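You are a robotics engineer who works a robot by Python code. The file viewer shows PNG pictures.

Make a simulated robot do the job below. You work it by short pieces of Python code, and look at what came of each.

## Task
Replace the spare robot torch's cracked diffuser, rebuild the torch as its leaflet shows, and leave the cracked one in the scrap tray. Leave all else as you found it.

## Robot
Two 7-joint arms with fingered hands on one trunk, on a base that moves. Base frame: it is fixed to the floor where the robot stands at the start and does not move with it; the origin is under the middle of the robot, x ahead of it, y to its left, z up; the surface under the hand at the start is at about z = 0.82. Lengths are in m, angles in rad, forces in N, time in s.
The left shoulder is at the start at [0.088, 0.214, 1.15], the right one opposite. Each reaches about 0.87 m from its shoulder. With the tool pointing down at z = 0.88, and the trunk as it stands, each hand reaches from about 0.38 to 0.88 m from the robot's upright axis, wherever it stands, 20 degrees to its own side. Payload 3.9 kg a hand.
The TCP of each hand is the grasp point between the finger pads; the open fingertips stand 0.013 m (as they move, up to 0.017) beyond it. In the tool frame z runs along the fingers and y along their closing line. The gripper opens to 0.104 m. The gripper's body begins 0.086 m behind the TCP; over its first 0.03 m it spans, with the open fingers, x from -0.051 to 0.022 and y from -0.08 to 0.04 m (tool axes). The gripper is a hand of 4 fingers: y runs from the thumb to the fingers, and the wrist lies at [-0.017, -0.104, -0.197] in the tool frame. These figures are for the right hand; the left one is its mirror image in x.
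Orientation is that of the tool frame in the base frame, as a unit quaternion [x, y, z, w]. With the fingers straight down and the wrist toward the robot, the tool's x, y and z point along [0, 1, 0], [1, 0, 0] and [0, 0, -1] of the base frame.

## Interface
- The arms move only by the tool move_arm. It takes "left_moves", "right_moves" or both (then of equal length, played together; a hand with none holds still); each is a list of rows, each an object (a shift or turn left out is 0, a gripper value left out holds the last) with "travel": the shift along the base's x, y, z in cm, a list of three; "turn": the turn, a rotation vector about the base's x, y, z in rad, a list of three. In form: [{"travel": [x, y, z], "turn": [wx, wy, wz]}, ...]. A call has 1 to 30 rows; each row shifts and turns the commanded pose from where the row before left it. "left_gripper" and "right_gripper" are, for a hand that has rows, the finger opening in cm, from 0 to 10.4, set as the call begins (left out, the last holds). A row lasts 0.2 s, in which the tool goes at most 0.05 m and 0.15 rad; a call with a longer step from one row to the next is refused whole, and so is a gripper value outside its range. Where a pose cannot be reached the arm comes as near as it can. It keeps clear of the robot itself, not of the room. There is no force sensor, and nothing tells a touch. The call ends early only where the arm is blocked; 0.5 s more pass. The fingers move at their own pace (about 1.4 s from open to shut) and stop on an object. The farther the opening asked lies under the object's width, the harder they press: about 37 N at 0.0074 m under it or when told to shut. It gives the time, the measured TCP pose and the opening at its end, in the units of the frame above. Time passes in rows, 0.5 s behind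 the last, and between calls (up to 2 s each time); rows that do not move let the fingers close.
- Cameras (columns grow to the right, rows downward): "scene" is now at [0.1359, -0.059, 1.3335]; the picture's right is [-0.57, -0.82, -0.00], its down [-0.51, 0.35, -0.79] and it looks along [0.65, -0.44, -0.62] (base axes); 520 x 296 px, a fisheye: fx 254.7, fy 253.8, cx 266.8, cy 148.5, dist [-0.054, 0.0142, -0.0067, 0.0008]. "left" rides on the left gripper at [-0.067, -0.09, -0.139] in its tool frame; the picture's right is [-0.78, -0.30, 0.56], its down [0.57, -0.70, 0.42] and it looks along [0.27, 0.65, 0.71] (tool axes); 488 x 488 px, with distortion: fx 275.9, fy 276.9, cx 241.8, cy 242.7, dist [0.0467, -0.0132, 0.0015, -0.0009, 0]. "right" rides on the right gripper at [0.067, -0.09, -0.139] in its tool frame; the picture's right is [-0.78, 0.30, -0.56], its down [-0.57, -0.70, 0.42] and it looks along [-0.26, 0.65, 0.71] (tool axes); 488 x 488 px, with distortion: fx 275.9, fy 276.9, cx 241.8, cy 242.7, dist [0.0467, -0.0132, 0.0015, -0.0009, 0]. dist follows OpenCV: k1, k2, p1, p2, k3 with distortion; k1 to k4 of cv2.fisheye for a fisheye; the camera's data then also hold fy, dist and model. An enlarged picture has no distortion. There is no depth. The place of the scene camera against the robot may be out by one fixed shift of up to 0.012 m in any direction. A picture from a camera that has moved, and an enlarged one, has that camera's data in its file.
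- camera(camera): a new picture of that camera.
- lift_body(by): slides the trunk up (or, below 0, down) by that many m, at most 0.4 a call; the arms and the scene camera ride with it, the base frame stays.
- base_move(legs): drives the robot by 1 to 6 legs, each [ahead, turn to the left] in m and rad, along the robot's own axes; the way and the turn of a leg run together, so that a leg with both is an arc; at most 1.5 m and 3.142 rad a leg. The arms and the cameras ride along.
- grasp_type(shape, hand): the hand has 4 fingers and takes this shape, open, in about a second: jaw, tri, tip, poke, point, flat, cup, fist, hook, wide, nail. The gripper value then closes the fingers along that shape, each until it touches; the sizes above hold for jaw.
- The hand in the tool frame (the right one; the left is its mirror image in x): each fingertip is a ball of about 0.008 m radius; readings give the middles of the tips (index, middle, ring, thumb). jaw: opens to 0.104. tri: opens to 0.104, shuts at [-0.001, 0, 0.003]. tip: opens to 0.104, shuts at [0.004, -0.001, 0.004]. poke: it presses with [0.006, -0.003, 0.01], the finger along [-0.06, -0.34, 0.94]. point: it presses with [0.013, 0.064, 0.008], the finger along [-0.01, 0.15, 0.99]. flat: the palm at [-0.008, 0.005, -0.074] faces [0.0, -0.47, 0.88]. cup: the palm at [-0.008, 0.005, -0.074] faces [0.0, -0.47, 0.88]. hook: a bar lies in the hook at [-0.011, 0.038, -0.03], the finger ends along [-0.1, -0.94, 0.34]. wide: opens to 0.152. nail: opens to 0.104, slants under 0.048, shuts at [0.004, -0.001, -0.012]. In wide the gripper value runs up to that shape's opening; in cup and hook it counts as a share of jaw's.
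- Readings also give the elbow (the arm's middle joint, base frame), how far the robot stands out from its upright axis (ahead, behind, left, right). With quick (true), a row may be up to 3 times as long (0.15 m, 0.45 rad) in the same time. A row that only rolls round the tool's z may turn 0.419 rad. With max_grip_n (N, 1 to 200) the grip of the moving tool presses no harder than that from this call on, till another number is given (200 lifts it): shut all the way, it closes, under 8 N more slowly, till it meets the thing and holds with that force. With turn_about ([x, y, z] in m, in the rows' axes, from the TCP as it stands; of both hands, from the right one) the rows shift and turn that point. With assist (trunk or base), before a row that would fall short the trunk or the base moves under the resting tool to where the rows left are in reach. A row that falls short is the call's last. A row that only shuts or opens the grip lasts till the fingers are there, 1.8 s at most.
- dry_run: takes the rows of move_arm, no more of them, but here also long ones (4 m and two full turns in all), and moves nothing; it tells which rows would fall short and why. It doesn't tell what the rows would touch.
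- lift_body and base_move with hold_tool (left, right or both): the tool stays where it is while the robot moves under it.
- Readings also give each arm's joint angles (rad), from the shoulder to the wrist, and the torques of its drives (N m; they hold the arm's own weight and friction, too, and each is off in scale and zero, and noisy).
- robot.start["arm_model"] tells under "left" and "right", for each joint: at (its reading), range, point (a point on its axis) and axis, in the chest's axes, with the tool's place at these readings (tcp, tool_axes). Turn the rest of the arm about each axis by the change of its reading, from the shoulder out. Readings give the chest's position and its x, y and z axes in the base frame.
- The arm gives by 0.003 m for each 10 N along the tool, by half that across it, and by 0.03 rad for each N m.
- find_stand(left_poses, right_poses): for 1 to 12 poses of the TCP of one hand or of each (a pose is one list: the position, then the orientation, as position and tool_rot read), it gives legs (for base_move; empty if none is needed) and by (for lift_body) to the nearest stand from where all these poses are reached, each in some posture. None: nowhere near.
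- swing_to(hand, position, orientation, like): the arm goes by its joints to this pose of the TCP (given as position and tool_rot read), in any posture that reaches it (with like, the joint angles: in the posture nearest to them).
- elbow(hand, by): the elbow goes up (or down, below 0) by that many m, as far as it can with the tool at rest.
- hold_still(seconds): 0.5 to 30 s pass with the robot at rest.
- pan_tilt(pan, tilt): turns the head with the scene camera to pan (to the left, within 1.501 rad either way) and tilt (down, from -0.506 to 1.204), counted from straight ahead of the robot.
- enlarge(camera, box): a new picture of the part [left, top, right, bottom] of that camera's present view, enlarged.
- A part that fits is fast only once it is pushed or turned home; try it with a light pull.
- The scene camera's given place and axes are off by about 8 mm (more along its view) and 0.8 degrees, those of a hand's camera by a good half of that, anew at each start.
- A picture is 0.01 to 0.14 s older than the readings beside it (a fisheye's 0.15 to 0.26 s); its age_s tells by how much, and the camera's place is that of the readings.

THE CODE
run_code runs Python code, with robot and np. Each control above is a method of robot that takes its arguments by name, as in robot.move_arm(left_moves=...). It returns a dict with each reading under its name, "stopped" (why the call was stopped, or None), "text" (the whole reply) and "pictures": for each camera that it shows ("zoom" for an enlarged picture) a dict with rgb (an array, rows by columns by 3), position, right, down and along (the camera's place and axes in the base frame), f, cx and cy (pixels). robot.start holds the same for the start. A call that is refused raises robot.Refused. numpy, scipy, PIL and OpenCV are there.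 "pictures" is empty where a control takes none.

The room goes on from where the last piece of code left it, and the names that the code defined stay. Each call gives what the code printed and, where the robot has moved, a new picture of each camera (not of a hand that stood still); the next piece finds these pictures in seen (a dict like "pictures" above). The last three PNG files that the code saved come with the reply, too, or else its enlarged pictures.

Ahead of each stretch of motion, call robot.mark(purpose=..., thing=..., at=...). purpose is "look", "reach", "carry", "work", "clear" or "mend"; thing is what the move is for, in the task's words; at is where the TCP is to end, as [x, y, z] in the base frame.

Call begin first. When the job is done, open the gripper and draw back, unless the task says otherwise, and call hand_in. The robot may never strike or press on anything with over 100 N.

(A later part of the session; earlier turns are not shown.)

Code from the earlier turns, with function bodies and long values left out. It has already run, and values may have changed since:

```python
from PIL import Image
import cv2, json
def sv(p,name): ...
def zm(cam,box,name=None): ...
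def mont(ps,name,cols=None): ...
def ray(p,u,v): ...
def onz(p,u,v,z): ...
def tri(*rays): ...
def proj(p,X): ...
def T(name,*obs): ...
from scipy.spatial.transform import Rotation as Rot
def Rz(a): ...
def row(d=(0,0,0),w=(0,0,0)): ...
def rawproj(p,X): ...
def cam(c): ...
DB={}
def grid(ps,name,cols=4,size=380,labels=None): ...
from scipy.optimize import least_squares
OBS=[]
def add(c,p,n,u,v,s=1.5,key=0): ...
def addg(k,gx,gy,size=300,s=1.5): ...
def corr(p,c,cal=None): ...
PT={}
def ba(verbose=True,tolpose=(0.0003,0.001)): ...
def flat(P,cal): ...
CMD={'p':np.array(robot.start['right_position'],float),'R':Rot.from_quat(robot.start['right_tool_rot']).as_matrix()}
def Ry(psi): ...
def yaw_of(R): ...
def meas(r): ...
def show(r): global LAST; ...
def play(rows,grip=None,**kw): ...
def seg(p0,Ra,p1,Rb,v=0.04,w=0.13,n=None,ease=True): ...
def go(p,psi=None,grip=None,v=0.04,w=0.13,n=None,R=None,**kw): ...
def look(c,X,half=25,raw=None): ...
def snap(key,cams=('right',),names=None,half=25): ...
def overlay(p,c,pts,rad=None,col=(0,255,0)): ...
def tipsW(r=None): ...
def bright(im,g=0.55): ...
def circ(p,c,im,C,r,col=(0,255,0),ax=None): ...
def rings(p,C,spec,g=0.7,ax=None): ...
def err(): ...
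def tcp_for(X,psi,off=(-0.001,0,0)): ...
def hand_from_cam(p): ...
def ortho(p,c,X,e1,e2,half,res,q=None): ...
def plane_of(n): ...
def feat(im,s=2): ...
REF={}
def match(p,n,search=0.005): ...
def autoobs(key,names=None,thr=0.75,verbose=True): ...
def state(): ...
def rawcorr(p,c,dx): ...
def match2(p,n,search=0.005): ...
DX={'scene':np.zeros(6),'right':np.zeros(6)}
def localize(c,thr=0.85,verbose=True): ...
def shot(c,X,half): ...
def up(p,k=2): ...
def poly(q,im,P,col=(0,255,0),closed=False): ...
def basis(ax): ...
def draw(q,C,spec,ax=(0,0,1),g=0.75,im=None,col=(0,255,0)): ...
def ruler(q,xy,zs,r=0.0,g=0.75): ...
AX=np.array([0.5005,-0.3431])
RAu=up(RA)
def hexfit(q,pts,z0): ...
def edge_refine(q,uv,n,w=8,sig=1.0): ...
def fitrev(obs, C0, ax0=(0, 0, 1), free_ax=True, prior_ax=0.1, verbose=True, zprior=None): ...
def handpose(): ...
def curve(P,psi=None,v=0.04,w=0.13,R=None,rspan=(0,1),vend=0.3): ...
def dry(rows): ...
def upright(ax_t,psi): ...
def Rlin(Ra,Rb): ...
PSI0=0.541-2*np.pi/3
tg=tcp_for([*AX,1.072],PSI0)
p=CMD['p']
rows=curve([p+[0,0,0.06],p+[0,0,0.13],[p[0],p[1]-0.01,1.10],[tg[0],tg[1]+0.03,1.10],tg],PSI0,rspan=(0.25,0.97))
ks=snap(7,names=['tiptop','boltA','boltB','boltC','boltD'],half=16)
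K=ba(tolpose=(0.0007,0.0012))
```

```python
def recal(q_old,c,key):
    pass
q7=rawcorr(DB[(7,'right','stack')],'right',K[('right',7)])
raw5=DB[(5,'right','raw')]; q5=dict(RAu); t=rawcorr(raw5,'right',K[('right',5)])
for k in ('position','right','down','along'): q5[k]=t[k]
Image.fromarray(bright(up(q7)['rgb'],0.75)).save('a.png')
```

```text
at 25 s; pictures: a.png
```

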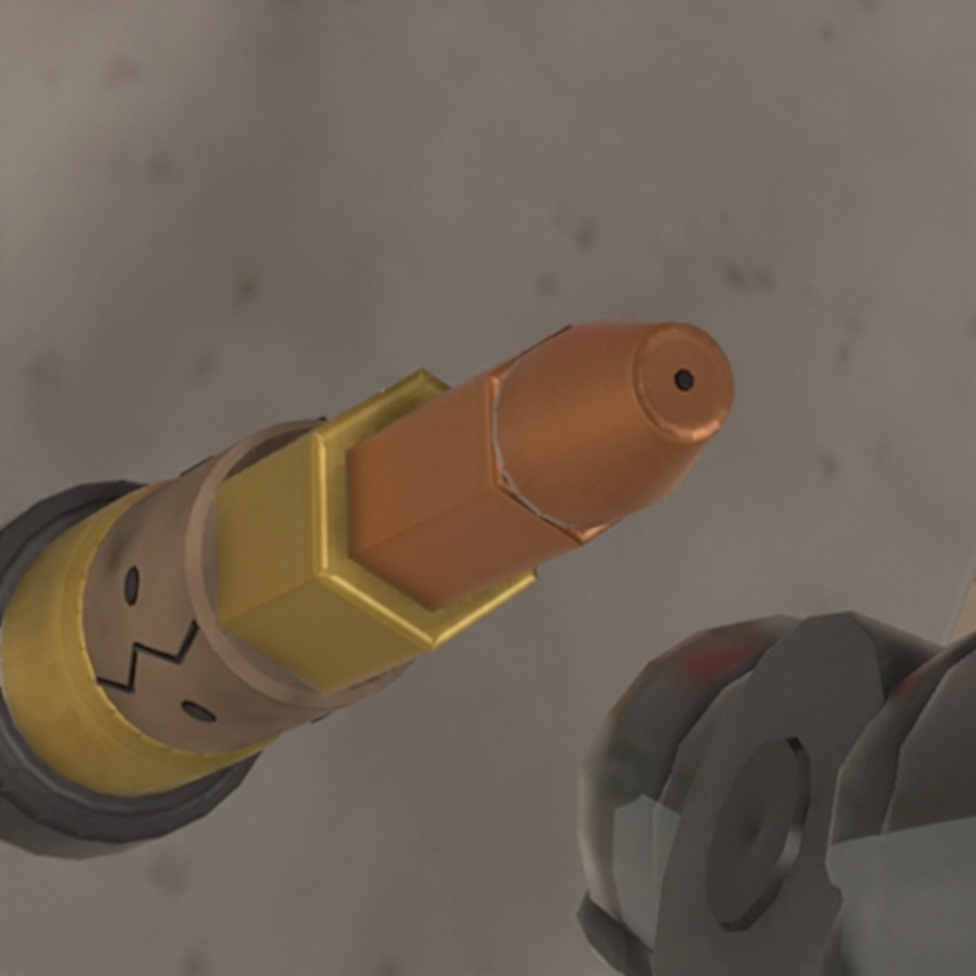

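```python
q7u=up(q7)
# level: 0 holder bottom,1 holder top,2 tip bottom,3 tip hex top ; k = corner at 60 deg * k
obs=[(q5,1,2,520,346),(q5,1,3,432,463),(q5,1,4,482,605),(q5,1,5,620,627),(q5,0,3,340,508),(q5,0,4,388,650),
     (q5,3,2,668,310),(q5,3,3,600,402),(q5,3,4,640,511),(q5,3,5,747,528),(q5,2,3,471,466),(q5,2,4,507,570),(q5,2,5,606,586),
     (q7u,1,-1,422,370),(q7u,1,0,314,434),(q7u,1,1,320,577),(q7u,1,2,431,647),(q7u,1,3,536,576),(q7u,0,0,217,490),(q7u,0,1,219,623),(q7u,0,2,324,693),
     (q7u,2,0,346,452),(q7u,2,1,350,558),(q7u,2,2,432,611),(q7u,3,0,491,378),(q7u,3,1,496,487),(q7u,3,2,581,543)]
def f(x):
    r=[]
    for q,l,k,u,v in obs:
        rad=(x[6] if l<2 else x[7])/np.cos(np.pi/6); b=(x[8] if l<2 else x[9])+k*np.pi/3
        r+=list(proj(q,[x[0]+rad*np.cos(b),x[1]+rad*np.sin(b),x[2+l]])-[u,v])
    r+=list(proj(q7u,[x[0],x[1],x[10]])-[684,379])
    return r
s=least_squares(f,[0.5015,-0.3428,0.997,1.012,1.012,1.032,0.008,0.006,0,0,1.044],x_scale=[0.001]*8+[0.1,0.1,0.001]); print(s.x,np.round(s.fun,1))
DX['right']=K[('right',7)]; hp,hR=handpose(); print(hp,hp-CMD['p'],hR[:,2])
```

```text
[ 0.5018 -0.3428  0.9949  1.0106  1.0108  1.0306  0.0078  0.0058  0.0029
  0.0024  1.0438] [-3.2  1.2 -0.2 -1.1  0.9 -1.8 -1.5 -3.8 -1.9  1.5 -1.8 -5.  -2.4  2.4
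  2.3 -1.1  3.  -0.6 -0.4 -0.7 -1.7  1.  -0.1  0.6  0.4 -0.2 -1.2 -1.3
  0.8 -1.1 -1.1 -1.6  1.9  1.4  0.5  1.7 -1.  -2.  -0.8  1.4  3.5  0.3
 -0.1 -0.6 -0.7 -2.   0.8 -1.2 -3.  -3.4 -2.3 -1.6  0.8  0.6 -0.1 -0.1]
[ 0.5016 -0.342   1.0734] [0.0001 0.001  0.0014] [ 0.0046  0.003  -1.    ]
at 25 s; pictures: none, as the robot has not moved
```

```python
AX=np.array([0.5018,-0.3428]); A0=np.array([*AX,0]); PSI0=-np.pi/2; CMD['psi']=PSI0
for o in OBS:
    if o[0]=='right' and o[6]==7 and o[2] in ('boltD',): REF['boltD']=o
_m2=match2
OFF=np.array([-0.001,0,0])
tg=tcp_for([*AX,1.0255],PSI0,OFF)
robot.mark(purpose='reach',thing='contact tip',at=list(tg))
r=go(tg+[0,-0.0005,-0.0005],PSI0,grip=0.028,v=0.02); pm,Rm=state(); print('off target mm',(pm-tg)*1000)
localize('right');localize('scene'); hp,hR=handpose(); print('off target mm',(hp-tg)*1000)
def both(X,hs=16,hr=50,name='a.png',fn=None):
    a=shot('scene',X,hs); b=shot('right',X,hr)
    ia,ib=(fn(a),fn(b)) if fn else (bright(a['rgb'],0.75),bright(b['rgb'],0.75))
    Image.fromarray(np.hstack([ia,np.pad(ib,((0,32),(0,0),(0,0)))])).save(name); return a,b
a,b=both([*AX,1.025])
```

```text
t 26.2 stopped None | pos [ 0.5003 -0.3422  1.022 ] err mm [-2.5  1.1 -3. ] yaw -1.567 rot err [0.002 0.    0.004] grip 0.0253
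  tips [[0.0079, 0.0161, 0.002], [-0.0107, 0.0162, 0.0015], [-0.0301, -0.0069, -0.057], [0.0009, -0.0124, -0.0002]] 
  q [1.836, 1.538, -1.682, 2.171, 1.503, -1.908, 2.457] tau [12.27, 2.28, 7.69, -4.12, -1.73, -1.39, 0.07] elbow [0.2071, -0.4594, 1.2455] chest z 1.1165
  read [ 0.5003 -0.3422  1.022 ] cam [ 0.5023 -0.3404  1.024 ] mean-cmd mm [-1.5  2.  -2. ] tilt [0.0015 0.0014] yaw -1.5662
off target mm [-1.519   1.5221 -2.4763]
 loc right ['boltD'] dx mm/mrad [ 1.3 -0.7  0.7  0.4  1.1  0.3] rms 0.82
 loc scene ['lf0', 'lf2', 'lf3', 'lf4', 'boltA', 'boltB', 'h2', 'h1', 'boltC'] dx mm/mrad [ 0.1 -0.   0.2 -0.   0.1  0.1] rms 0.2
off target mm [-1.4501  0.9753 -0.8429]
at 26 s; pictures: scene, right, a.png
```

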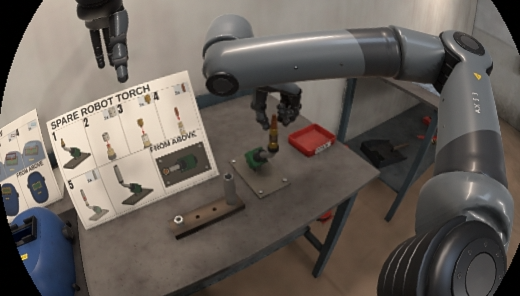

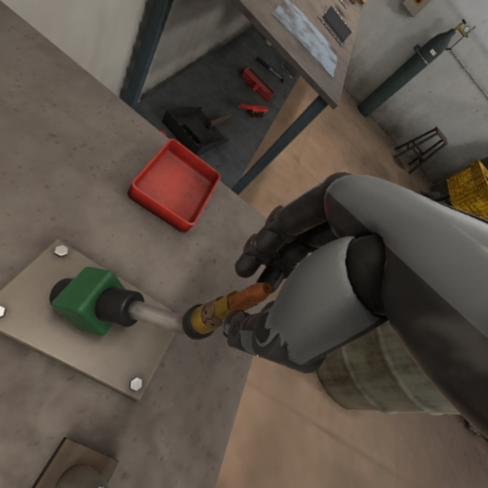

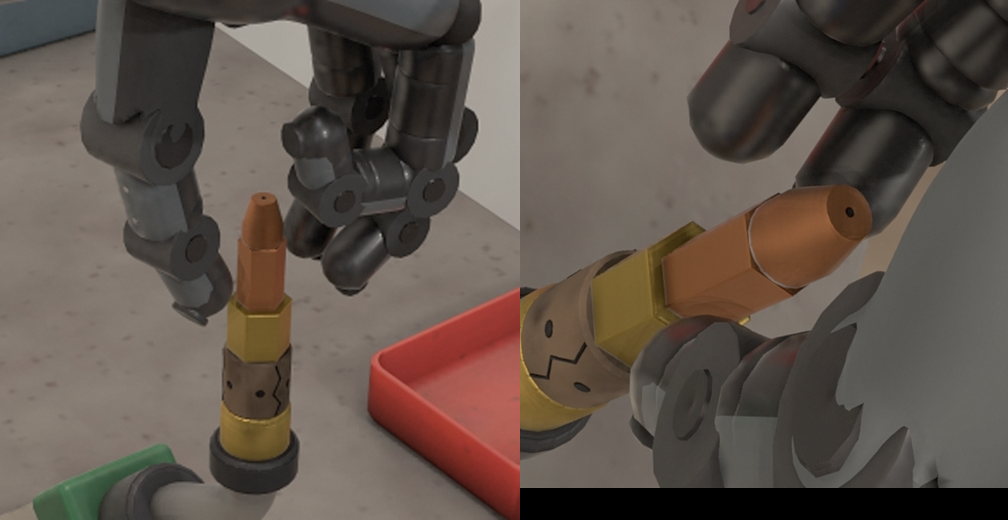

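```python
X=onz(b,329,212,1.0438); print(X,(X[:2]-AX)*1000); print('axis in tool',hR.T@(X-hp))
print(onz(a,263,198,1.0438))
```

```text
[ 0.5007 -0.3428  1.0438] [-1.0955  0.0357]
axis in tool [-0.0006  0.0009 -0.0191]
[ 0.5021 -0.3434  1.0438]
at 26 s; pictures: none, as the robot has not moved
```

```python
def screw_rows(dpsi,dz,w=0.14,off=None,ease=True,dxy=(0,0)):
    off=OFF if off is None else off
    n=int(np.ceil(abs(dpsi)/w)); a=np.ones(n)
    if ease and n>3: a=np.r_[0.5,np.ones(n-1),0.5]
    a=a/a.sum(); rows=[]; R=CMD['R'].copy()
    for s in a:
        R2=Rz(dpsi*s)@R; d=-(R2-R)@off+np.array([dxy[0],dxy[1],dz])*s; rows.append(row(d,(0,0,dpsi*s))); R=R2
    return rows
def screw(dpsi,dz,**kw):
    rows=screw_rows(dpsi,dz,**kw)
    for i in range(0,len(rows),30): r=play(rows[i:i+30])
    CMD['psi']+=dpsi; return r
r=play([row((0.001,-0.001,0.001)),row(),row()],grip=0)
robot.mark(purpose='work',thing='contact tip',at=list(CMD['p']))
a,b=both([*AX,1.025],name='b.png')
r=screw(0.6,0.0002,w=0.1); state()
localize('scene'); DX['right']=np.zeros(6)
a,b=both([*AX,1.025])
```

```text
t 27.3 stopped None | pos [ 0.5022 -0.3428  1.026 ] err mm [-1.6  1.5 -0. ] yaw -1.569 rot err [ 0.    -0.002  0.002] grip 0.0057
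  tips [[0.0063, 0.0071, 0.0054], [-0.0109, 0.0067, 0.0051], [-0.0299, -0.0063, -0.054], [-0.001, -0.0207, 0.003]] 
  q [1.838, 1.536, -1.681, 2.161, 1.501, -1.913, 2.447] tau [12.17, 1.52, 7.6, -2.63, -0.72, -0.27, -0.14] elbow [0.2112, -0.4554, 1.2467] chest z 1.1165
t 29.1 stopped None | pos [ 0.5012 -0.3421  1.0245] err mm [-2.4  1.6 -1.7] yaw -0.970 rot err [ 0.    -0.     0.001] grip 0.0015
  tips [[0.0072, 0.0061, 0.004], [-0.0111, 0.0015, 0.0018], [-0.0298, -0.0053, -0.0642], [0.0024, -0.0107, 0.0006]] 
  q [1.78, 1.756, -1.656, 2.354, 1.246, -1.611, 1.901] tau [11.46, 2.5, 9.41, -4.02, -2.22, -0.6, -0.01] elbow [0.1515, -0.4841, 1.2349] chest z 1.1164
  read [ 0.5012 -0.3421  1.0245] cam [ 0.5017 -0.3423  1.0249] mean-cmd mm [-2.2  1.6 -1.5] tilt [-0.0007  0.0009] yaw -0.9689
 loc scene ['lf0', 'lf2', 'lf3', 'lf4', 'boltA', 'boltB', 'h2', 'h1', 'boltC'] dx mm/mrad [-0.4  0.1  0.1  0.  -0.1 -0.1] rms 0.25
at 29 s; pictures: scene, right, b.png, a.png
```

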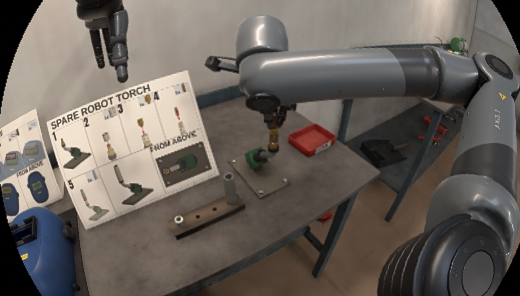

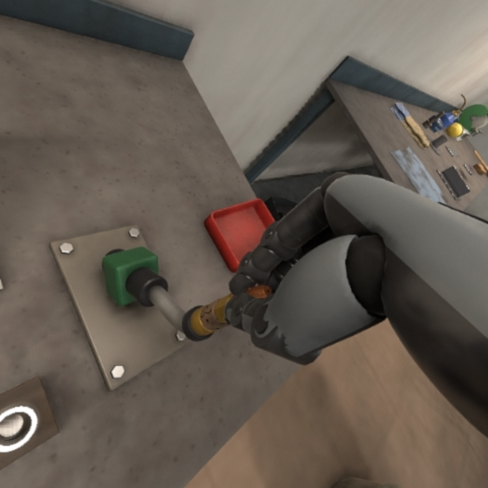

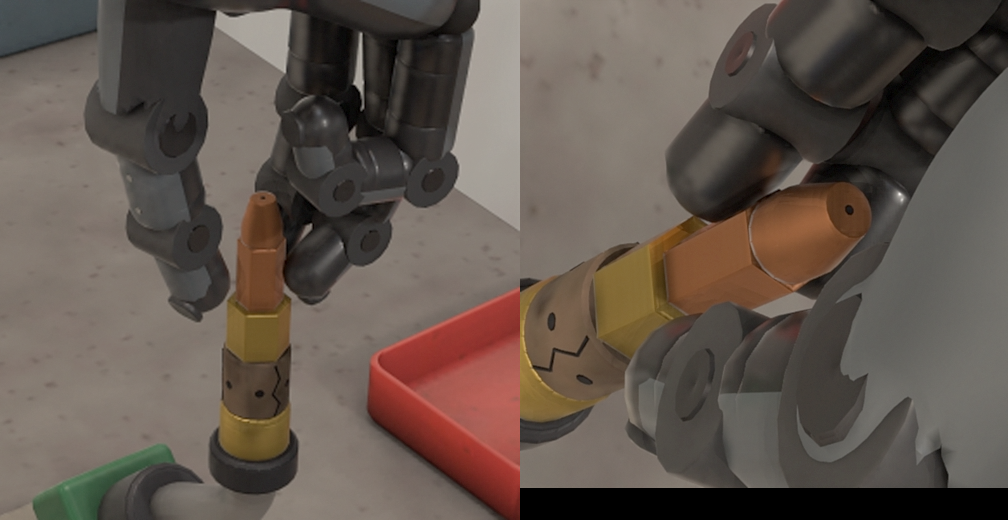

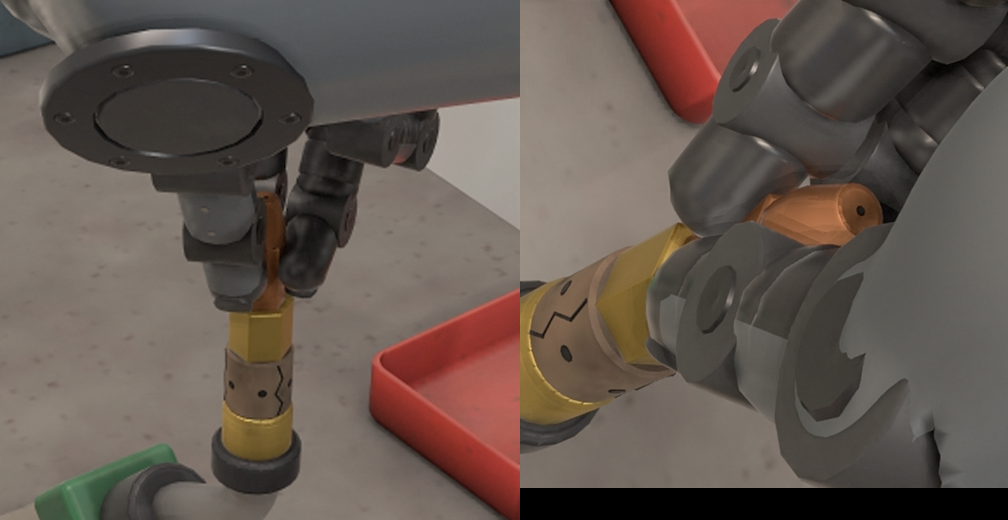

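```python
a=shot('scene',[*AX,1.022],10); b=shot('right',[*AX,1.028],32)
Image.fromarray(bright(up(a)['rgb'],0.6)).save('a.png'); Image.fromarray(bright(up(b)['rgb'],0.6)).save('b.png')
```

```text
at 29 s; pictures: a.png, b.png
```

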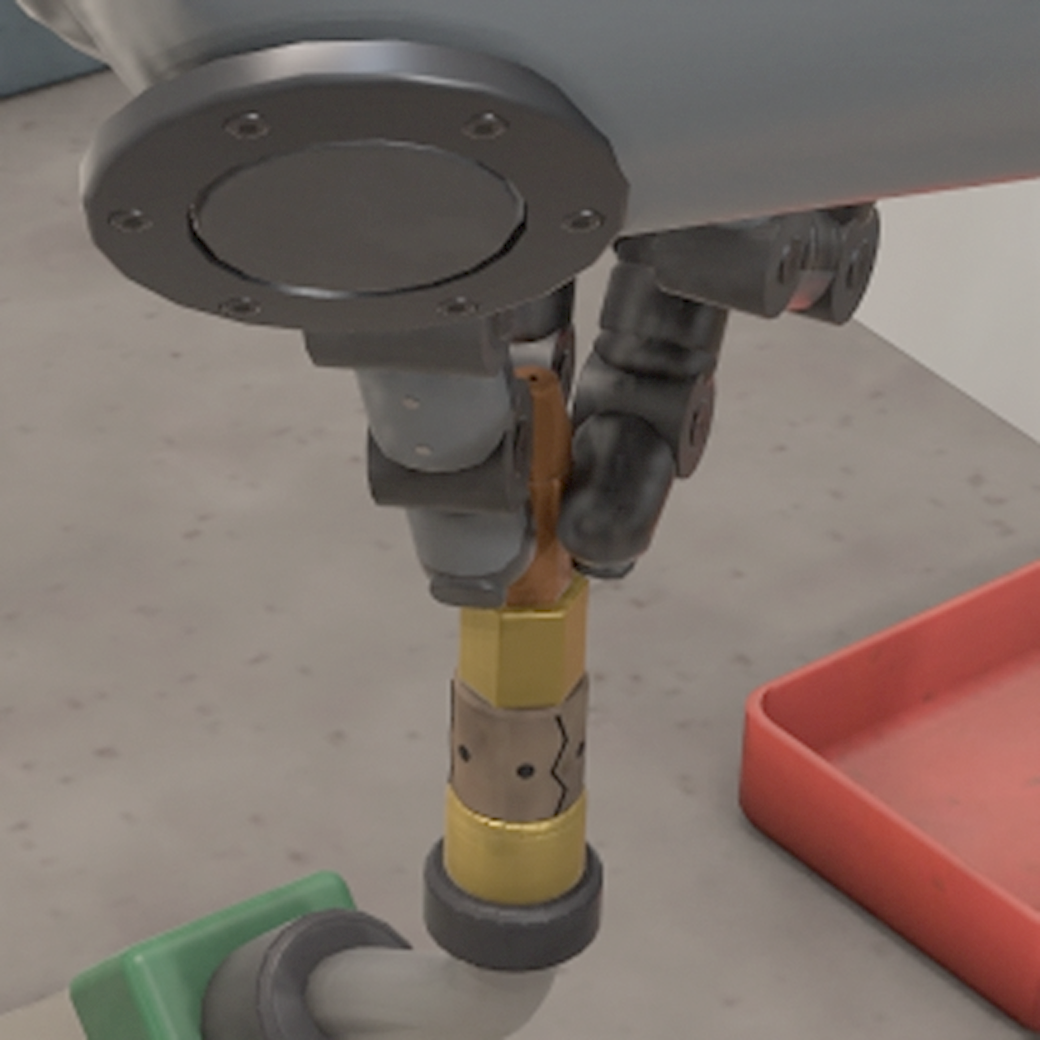

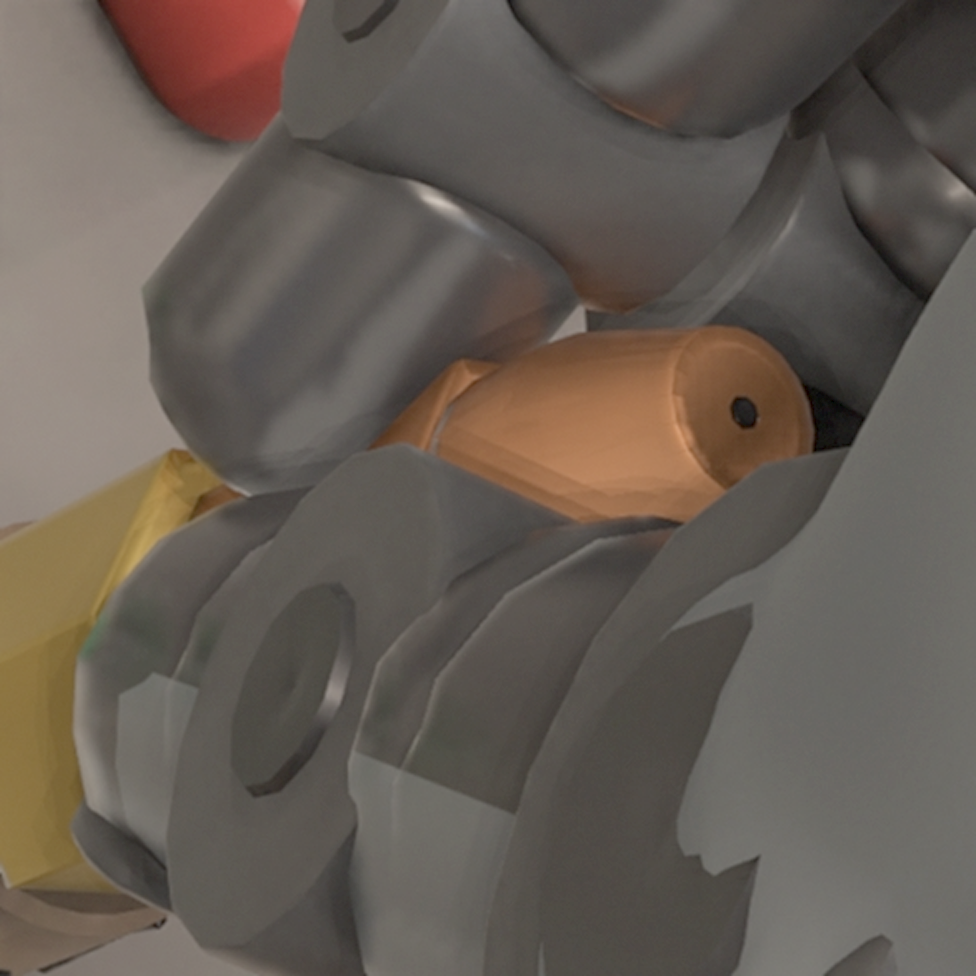

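```python
bu=up(b); d=onz(bu,744,412,1.0438); c=onz(bu,466,361,1.0306); print(d,c,c-d,np.degrees(np.arctan2(*(c-d)[1::-1])),np.linalg.norm((c-d)[:2]))
c=onz(bu,176,451,1.0106); print(c-d,np.degrees(np.arctan2(*(c-d)[1::-1])),np.linalg.norm((c-d)[:2]))
hp,hR=handpose(); print(hR.T@(d-hp))
```

```text
[ 0.5004 -0.3429  1.0438] [ 0.507  -0.3428  1.0306] [ 0.0067  0.     -0.0132] 0.302686042047842 0.006661838212988093
[ 0.0091  0.0004 -0.0332] 2.4962057806947655 0.009098786990023843
[-0.0015 -0.0003 -0.0189]
at 29 s; pictures: none, as the robot has not moved
```

```python
r=screw(0.55,0.0002,w=0.1,dxy=(0.0008,-0.0008)); state()
a=shot('scene',[*AX,1.022],10); b=shot('right',[*AX,1.028],32)
Image.fromarray(bright(up(a)['rgb'],0.6)).save('a.png'); Image.fromarray(bright(up(b)['rgb'],0.6)).save('b.png')
```

```text
t 30.9 stopped None | pos [ 0.5014 -0.3418  1.0246] err mm [-2.6  2.4 -1.8] yaw -0.419 rot err [-0.008 -0.003  0.002] grip 0.0014
  tips [[0.0072, 0.0061, 0.004], [-0.0111, 0.0015, 0.0018], [-0.0298, -0.0053, -0.0642], [0.0024, -0.0107, 0.0006]] 
  q [1.724, 1.957, -1.635, 2.417, 1.21, -1.225, 1.332] tau [9.1, 3.68, 9.23, -6.0, -2.76, -0.27, -0.2] elbow [0.0952, -0.497, 1.2234] chest z 1.1162
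  read [ 0.5014 -0.3418  1.0246] cam [ 0.5026 -0.342   1.0254] mean-cmd mm [-2.   2.3 -1.4] tilt [ 0.0025 -0.0049] yaw -0.4195
at 31 s; pictures: scene, right, a.png, b.png
```

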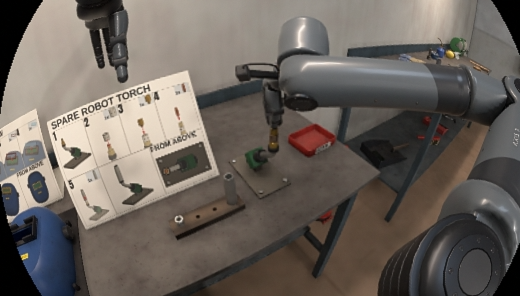

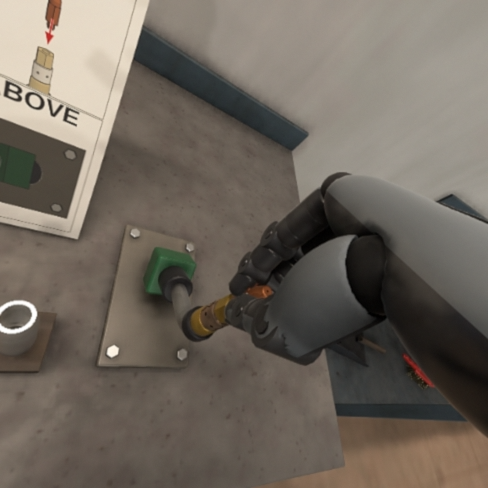

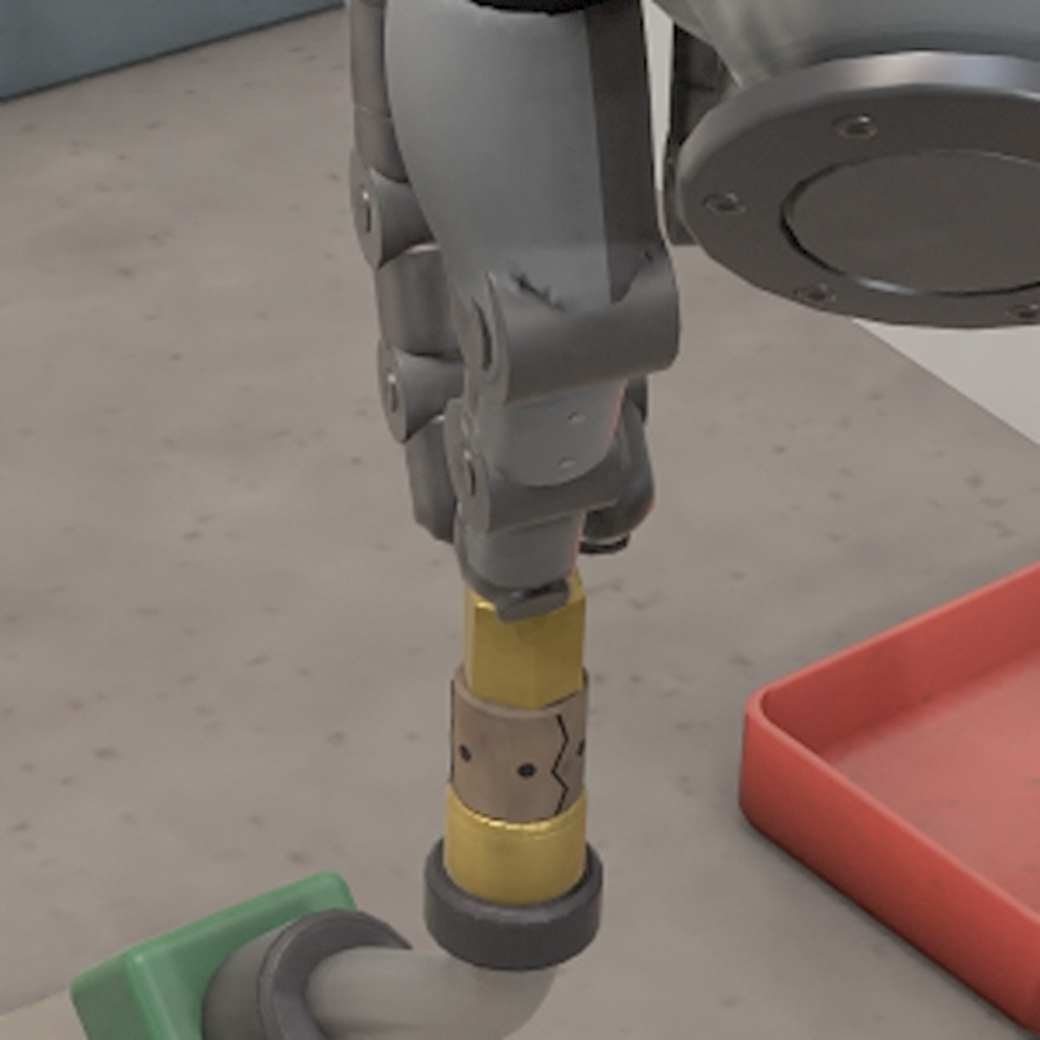

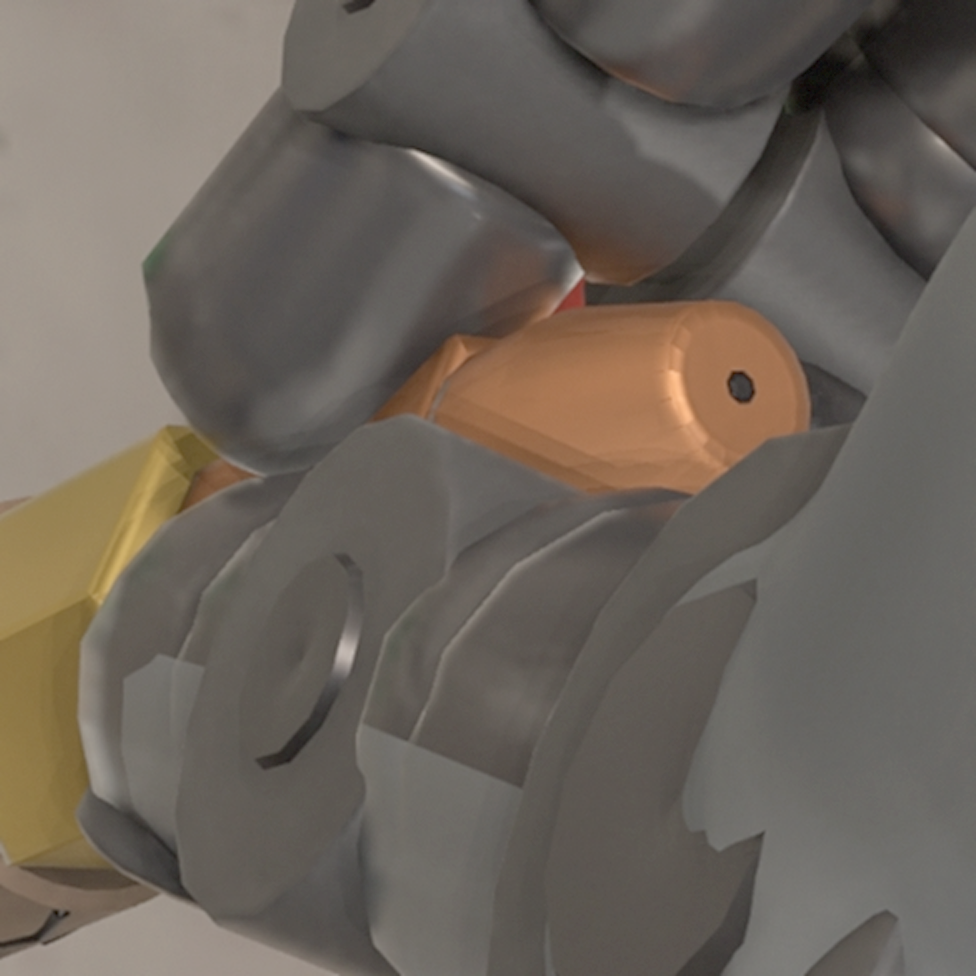

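```python
robot.mark(purpose='mend',thing='tip holder',at=list(CMD['p']+[-0.0016,0.0018,-0.0008]))
r=screw(-0.65,-0.0008,w=0.11,dxy=(-0.0016,0.0018)); state()
a=shot('scene',[*AX,1.012],10); b=shot('right',[*AX,1.022],38)
Image.fromarray(bright(up(a)['rgb'],0.6)).save('a.png'); Image.fromarray(bright(up(b)['rgb'],0.6)).save('b.png')
```

```text
t 32.7 stopped None | pos [ 0.5015 -0.3419  1.0248] err mm [-1.4  0.9 -0.8] yaw -1.068 rot err [-0.005  0.005  0.003] grip 0.0013
  tips [[0.0072, 0.0061, 0.004], [-0.0105, 0.0029, 0.0018], [-0.0298, -0.0053, -0.0642], [0.0004, -0.0113, 0.0003]] 
  q [1.82, 1.712, -1.693, 2.327, 1.278, -1.67, 1.991] tau [11.71, 2.73, 7.84, -4.79, -1.92, -0.61, 0.09] elbow [0.1607, -0.4806, 1.2377] chest z 1.1162
  read [ 0.5015 -0.3419  1.0248] cam [ 0.5024 -0.3415  1.0266] mean-cmd mm [-0.9  1.1  0.1] tilt [-0.0056 -0.0051] yaw -1.0671
at 33 s; pictures: scene, right, a.png, b.png
```

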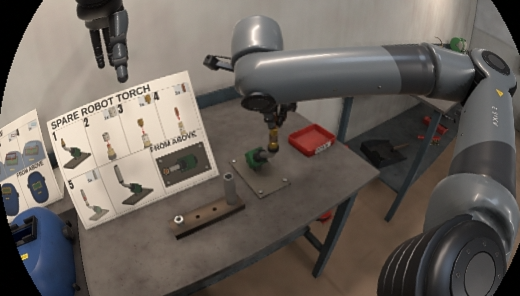

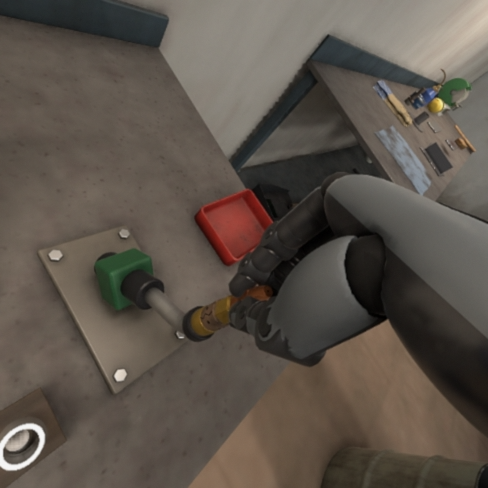

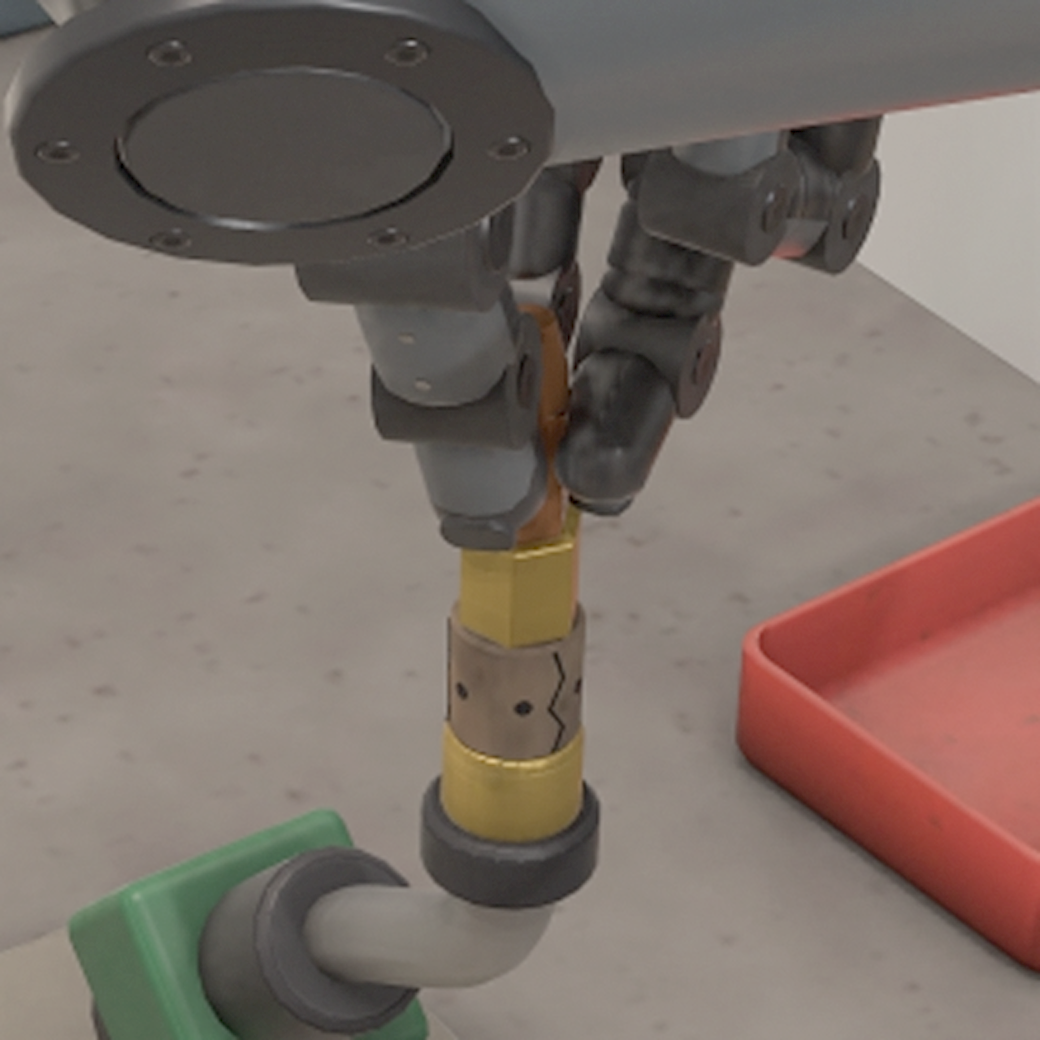

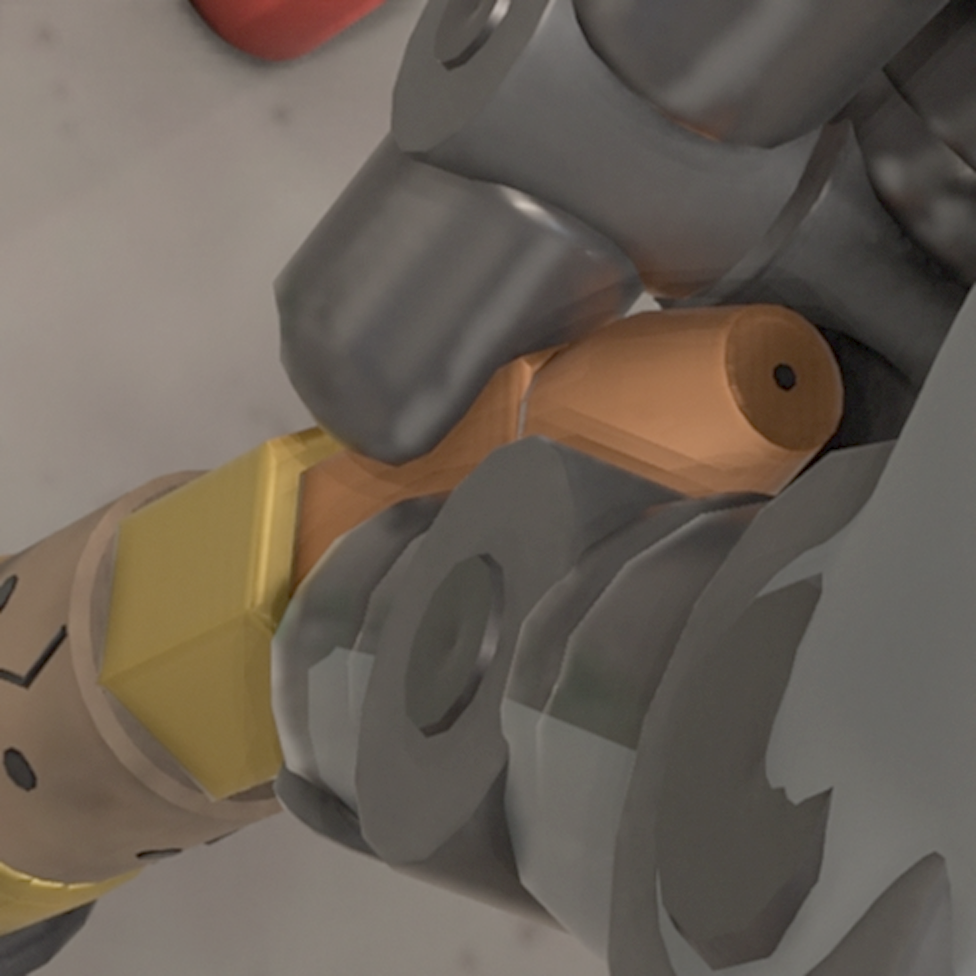

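```python
def hexang(q,pts,z,af,C=None,verbose=True):
    # corners (in any order) of one level -> angle mod 60 deg about the centre C (fitted if several corners)
    P=np.array([onz(q,u,v,z)[:2] for u,v in pts]); rad=af/2/np.cos(np.pi/6)
    C=AX if C is None else np.array(C)[:2]
    ang=np.degrees(np.arctan2(*(P-C).T[::-1])); 
    if verbose: print(' corners deg',np.round(ang,1),'mod60',np.round((ang+30)%60-30,1),'radius',np.round(np.linalg.norm(P-C,axis=1)*1000,1))
    return ang
bu=up(b); d=onz(bu,785,376,1.0438); print(d)
hexang(bu,[(268,443),(253,614)],1.0106,0.0156,d); hexang(bu,[(122,520),(102,681),(213,799)],0.9949,0.0156,d); hexang(bu,[(522,358)],1.0306,0.0116,d); hexang(bu,[(301,471)],1.0108,0.0116,d)
```

```text
[ 0.5006 -0.3437  1.0438]
 corners deg [19.  78.3] mod60 [19.  18.3] radius [9.2 9.6]
 corners deg [ 18.   77.3 133.5] mod60 [18.  17.3 13.5] radius [9.2 9.5 9.7]
 corners deg [16.4] mod60 [16.4] radius [6.8]
 corners deg [19.] mod60 [19.] radius [6.9]
at 33 s; pictures: none, as the robot has not moved
```

```python
print(LAST['left_position'],LAST['left_tool_rot'],LAST['left_joint angles'],LAST['left_elbow'])
CL={'p':np.array(LAST['left_position'],float),'R':Rot.from_quat(LAST['left_tool_rot']).as_matrix()}
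az=np.radians(-13); yL=np.array([np.cos(az),np.sin(az),0]); zL=np.array([np.sin(az),-np.cos(az),0]); RLg=np.array([np.cross(yL,zL),yL,zL]).T; print(RLg)
HL=np.array([*AX,1.0015]); offL=np.array([-0.004,-0.001,0.004]); pLg=HL-RLg@offL; print(pLg)
pre=pLg-zL*0.17
rows=[row(pre-CL['p'],Rlin(CL['R'],RLg)),row(zL*0.17)]
r=robot.dry_run(left_moves=rows); print(r['text'])
for k in ((0,'scene','raw'),(5,'right','raw'),(0,'left','raw')): pass
a=DB[(5,'right','raw')]; b=DB[(0,'scene','raw')]
ims=[]
for p,c in ((a,'right'),(b,'scene')):
    im=cv2.resize(np.asarray(p['rgb']).astype(np.uint8),None,fx=2,fy=2); q=corr(p,c)
    for x in np.arange(0.35,0.75,0.05):
        for y in np.arange(-0.1,0.4,0.05):
            uv,z=rawproj(q,[x,y,0.825]); 
            if z>0: cv2.circle(im,(int(uv[0]*2),int(uv[1]*2)),3 if abs(x-0.5)<1e-3 or abs(y-0.1)<1e-3 else 1,(255,255,0),-1)
    ims.append(im)
Image.fromarray(ims[0]).save('a.png');Image.fromarray(ims[1]).save('b.png')
```

```text
[0.5559, -0.0692, 1.2052] [0.707, 0.707, 0.0, 0.0] [2.032, 0.668, -1.18, 1.23, -1.698, 1.623, -2.142] [0.3331, 0.2484, 1.2972]
[[ 0.      0.9744 -0.225 ]
 [-0.     -0.225  -0.9744]
 [-1.      0.      0.    ]]
[ 0.5037 -0.3391  0.9975]
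every row is in reach
left fingertips at the last pose, as now bent (base frame): [[0.56, -0.357, 1.01], [0.561, -0.358, 0.987], [0.562, -0.354, 0.963], [0.445, -0.328, 0.998]]
at 33 s; pictures: scene, a.png, b.png
```

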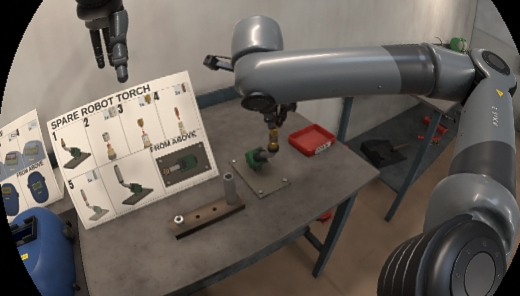

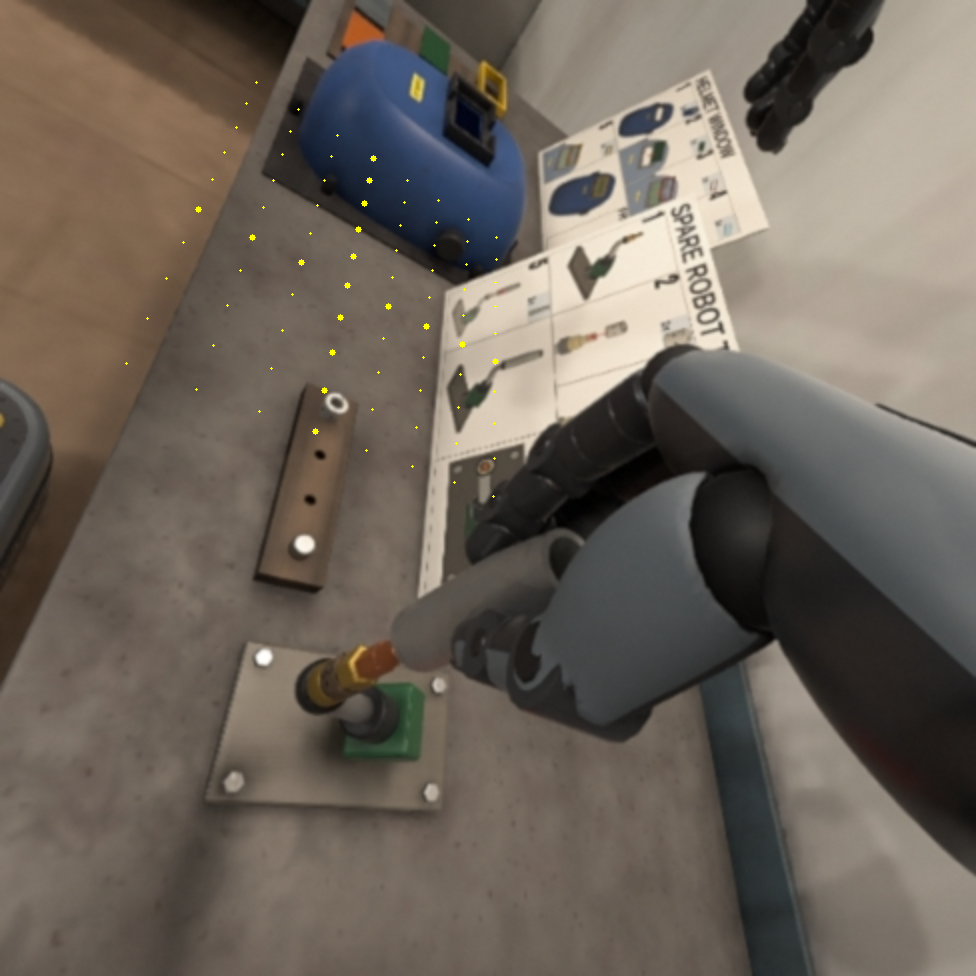

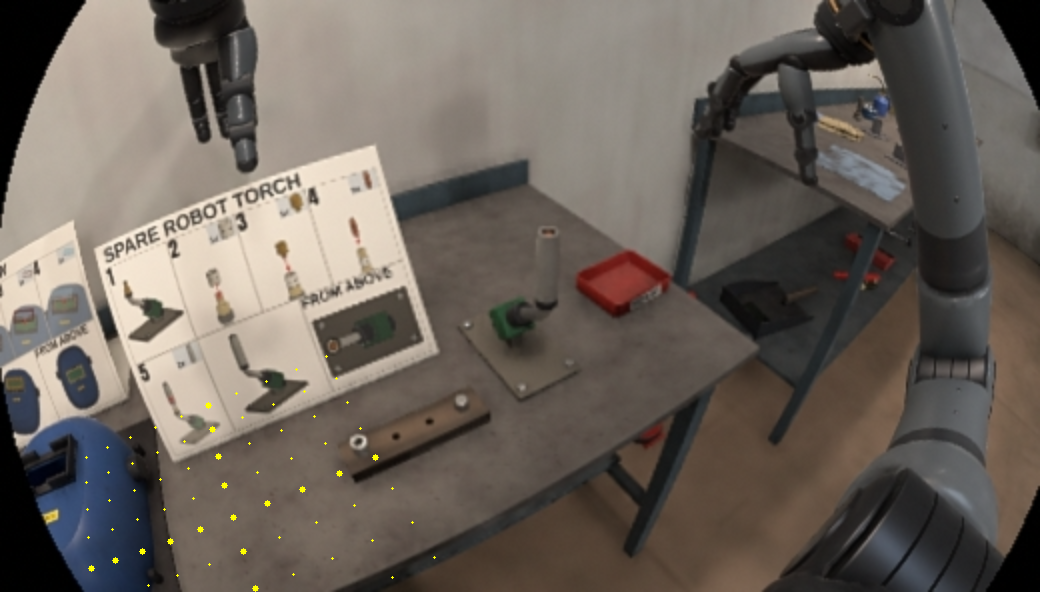

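```python
def showL(r):
    p=np.array(r['left_position']); R=Rot.from_quat(r['left_tool_rot']).as_matrix()
    print('  L pos',p,'err mm',np.round((p-CL['p'])*1000,1),'rot err',np.round(Rlin(CL['R'],R),3),'grip',r['left_grip_width'],'tips',r['left_fingertips'],'\n  L q',r['left_joint angles'],'elbow',r['left_elbow'])
def play2(lrows=None,rrows=None,lgrip=None,rgrip=None,**kw):
    a=dict(kw)
    if lrows and rrows:
        n=max(len(lrows),len(rrows)); lrows=lrows+[row()]*(n-len(lrows)); rrows=rrows+[row()]*(n-len(rrows))
    if lrows: a['left_moves']=lrows
    if rrows: a['right_moves']=rrows
    if lgrip is not None: a['left_gripper']=lgrip*100
    if rgrip is not None: a['right_gripper']=rgrip*100
    r=robot.move_arm(**a)
    for C_,rows in ((CL,lrows),(CMD,rrows)):
        for x in rows or []:
            C_['p']=C_['p']+np.array(x['travel'])/100; C_['R']=Rot.from_rotvec(x['turn']).as_matrix()@C_['R']
    show(r); showL(r)
    if r['stopped'] or 'short' in r['text']: print(r['text'])
    return r
def curveL(P,R=None,**kw):
    global CMD
    sv_=CMD; CMD=CL
    try: return curve(P,R=R,**kw)
    finally: CMD=sv_
CL['p']=np.array([0.5556,-0.0705,1.2052])
pre=pLg-zL*0.045
lrows=curveL([[0.552,-0.085,1.10],[0.545,-0.13,1.0],pLg-zL*0.13,pre],R=RLg,rspan=(0,0.68))
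PSI1=np.radians(47-180); dps=PSI1-CMD['psi']
tgR=tcp_for([*AX,1.028],PSI1,OFF)
rrows=[row()]*4+seg(CMD['p'],CMD['R'],tgR,Ry(PSI1),w=0.14)
n=max(len(lrows),len(rrows)); print(len(lrows),len(rrows))
r=robot.dry_run(left_moves=lrows+[row()]*(n-len(lrows)),right_moves=rrows+[row()]*(n-len(rrows))); print(r['text'])
```

```text
25 17
every row is in reach
left fingertips at the last pose, as now bent (base frame): [[0.571, -0.312, 1.01], [0.572, -0.313, 0.987], [0.573, -0.309, 0.963], [0.455, -0.283, 0.998]]
right fingertips at the last pose, as now bent (base frame): [[0.503, -0.353, 1.023], [0.492, -0.338, 1.025], [0.483, -0.319, 1.091], [0.51, -0.335, 1.026]]
at 33 s; pictures: scene
```

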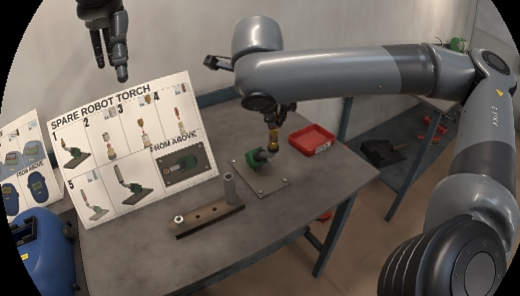

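```python
robot.mark(purpose='reach',thing='tip holder (hold it while the contact tip is unscrewed)',at=list(pre))
r=robot.grasp_type(shape='tip',hand='left')
r=play2(lrows,rrows,lgrip=0.042,rgrip=0.034); CMD['psi']=PSI1
state()
```

```text
t 39.0 stopped None | pos [ 0.5024 -0.344   1.0273] err mm [-0.1 -0.5 -0.7] yaw -2.318 rot err [-0.001 -0.004  0.003] grip 0.0348
  tips [[0.0086, 0.0248, 0.0039], [-0.0112, 0.0243, 0.0044], [-0.0305, -0.0073, -0.054], [-0.0004, -0.026, 0.0036]] 
  q [2.166, 1.264, -2.11, 1.806, 2.026, -1.908, 3.009] tau [14.6, 0.48, 6.62, -4.53, -0.92, -0.77, -0.06] elbow [0.2479, -0.3975, 1.3032] chest z 1.1218
  L pos [ 0.5159 -0.295   0.998 ] err mm [2.1 0.3 0.5] rot err [-0.003 -0.001 -0.001] grip 0.0432 tips [[-0.009, 0.0283, 0.0041], [0.0109, -0.0032, -0.0448], [0.0302, -0.0072, -0.054], [0.0003, -0.0296, 0.0036]] 
  L q [0.782, 0.168, -0.939, 1.333, -1.335, 0.12, -2.644] elbow [0.2966, 0.2171, 0.9301]
  read [ 0.5024 -0.344   1.0273] cam [ 0.5041 -0.344   1.0282] mean-cmd mm [ 0.7 -0.5 -0.3] tilt [ 0.0042 -0.0012] yaw -2.3192
at 39 s; pictures: scene, right, left
```

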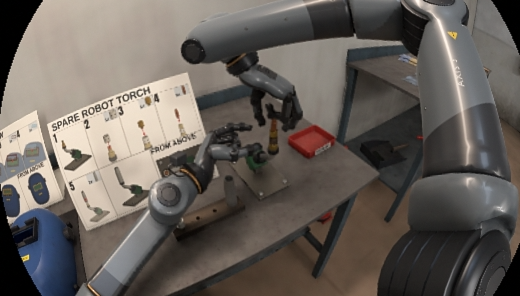

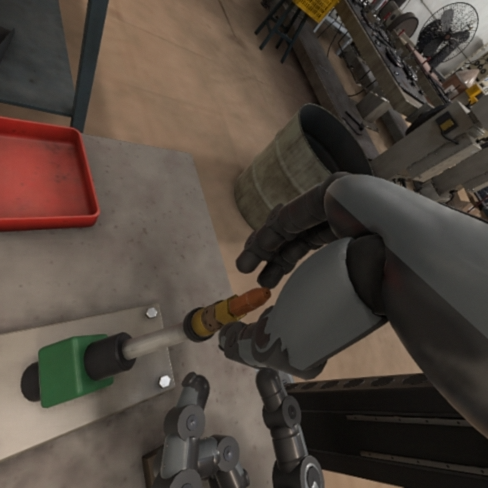

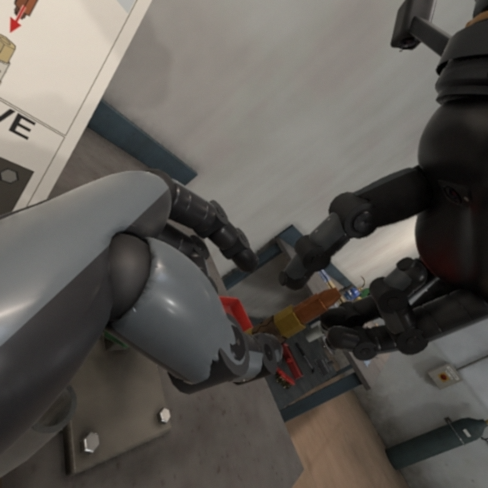

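```python
def tipsL(r=None):
    r=r or LAST; p=np.array(r['left_position']); R=Rot.from_quat(r['left_tool_rot']).as_matrix(); return [p+R@np.array(t) for t in r['left_fingertips']]
def balls(q,pts,rad=0.0075,g=0.65,im=None,col=(0,255,0)):
    if im is None: im=bright(q['rgb'],g).copy()
    for X in pts:
        uv=proj(q,X); z=(np.array(X)-q['position'])@q['along']
        cv2.circle(im,(int(uv[0]*16),int(uv[1]*16)),int(16*rad*q['f']/z),col,1,cv2.LINE_AA,4)
    return im
localize('scene'); DX['right']=np.zeros(6); DX['left']=np.zeros(6)
tl=tipsL(); print(tl[0],tl[3])
stack=[(1.0438,0.0033),(1.0308,0.006),(1.0108,0.0092),(0.9949,0.010),(0.9755,0.010)]
a=shot('scene',[*AX+[0,0.025],1.005],25); b=shot('right',[*AX+[0,0.025],1.005],85); c=shot('left',[*AX,1.01],60)
mont([draw(q,A0,stack,im=balls(q,[tl[0],tl[3]]),col=(255,0,0)) for q in (a,b,c)],'a.png')
s0=cv2.resize(np.asarray(DB[(0,'scene','raw')]['rgb'])[90:296,0:230].astype(np.uint8),None,fx=3,fy=3); s1=cv2.resize(np.asarray(cam('scene')['rgb'])[90:296,0:230].astype(np.uint8),None,fx=3,fy=3)
mont([s0,s1],'b.png')
```

```text
loc scene ['lf0', 'lf4', 'boltA', 'boltB', 'h2', 'h1'] dx mm/mrad [-0.1  0.  -0.   0.  -0.  -0.1] rms 0.13
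[ 0.5425 -0.3053  1.007 ] [ 0.4863 -0.2918  0.9977]
at 39 s; pictures: a.png, b.png
```

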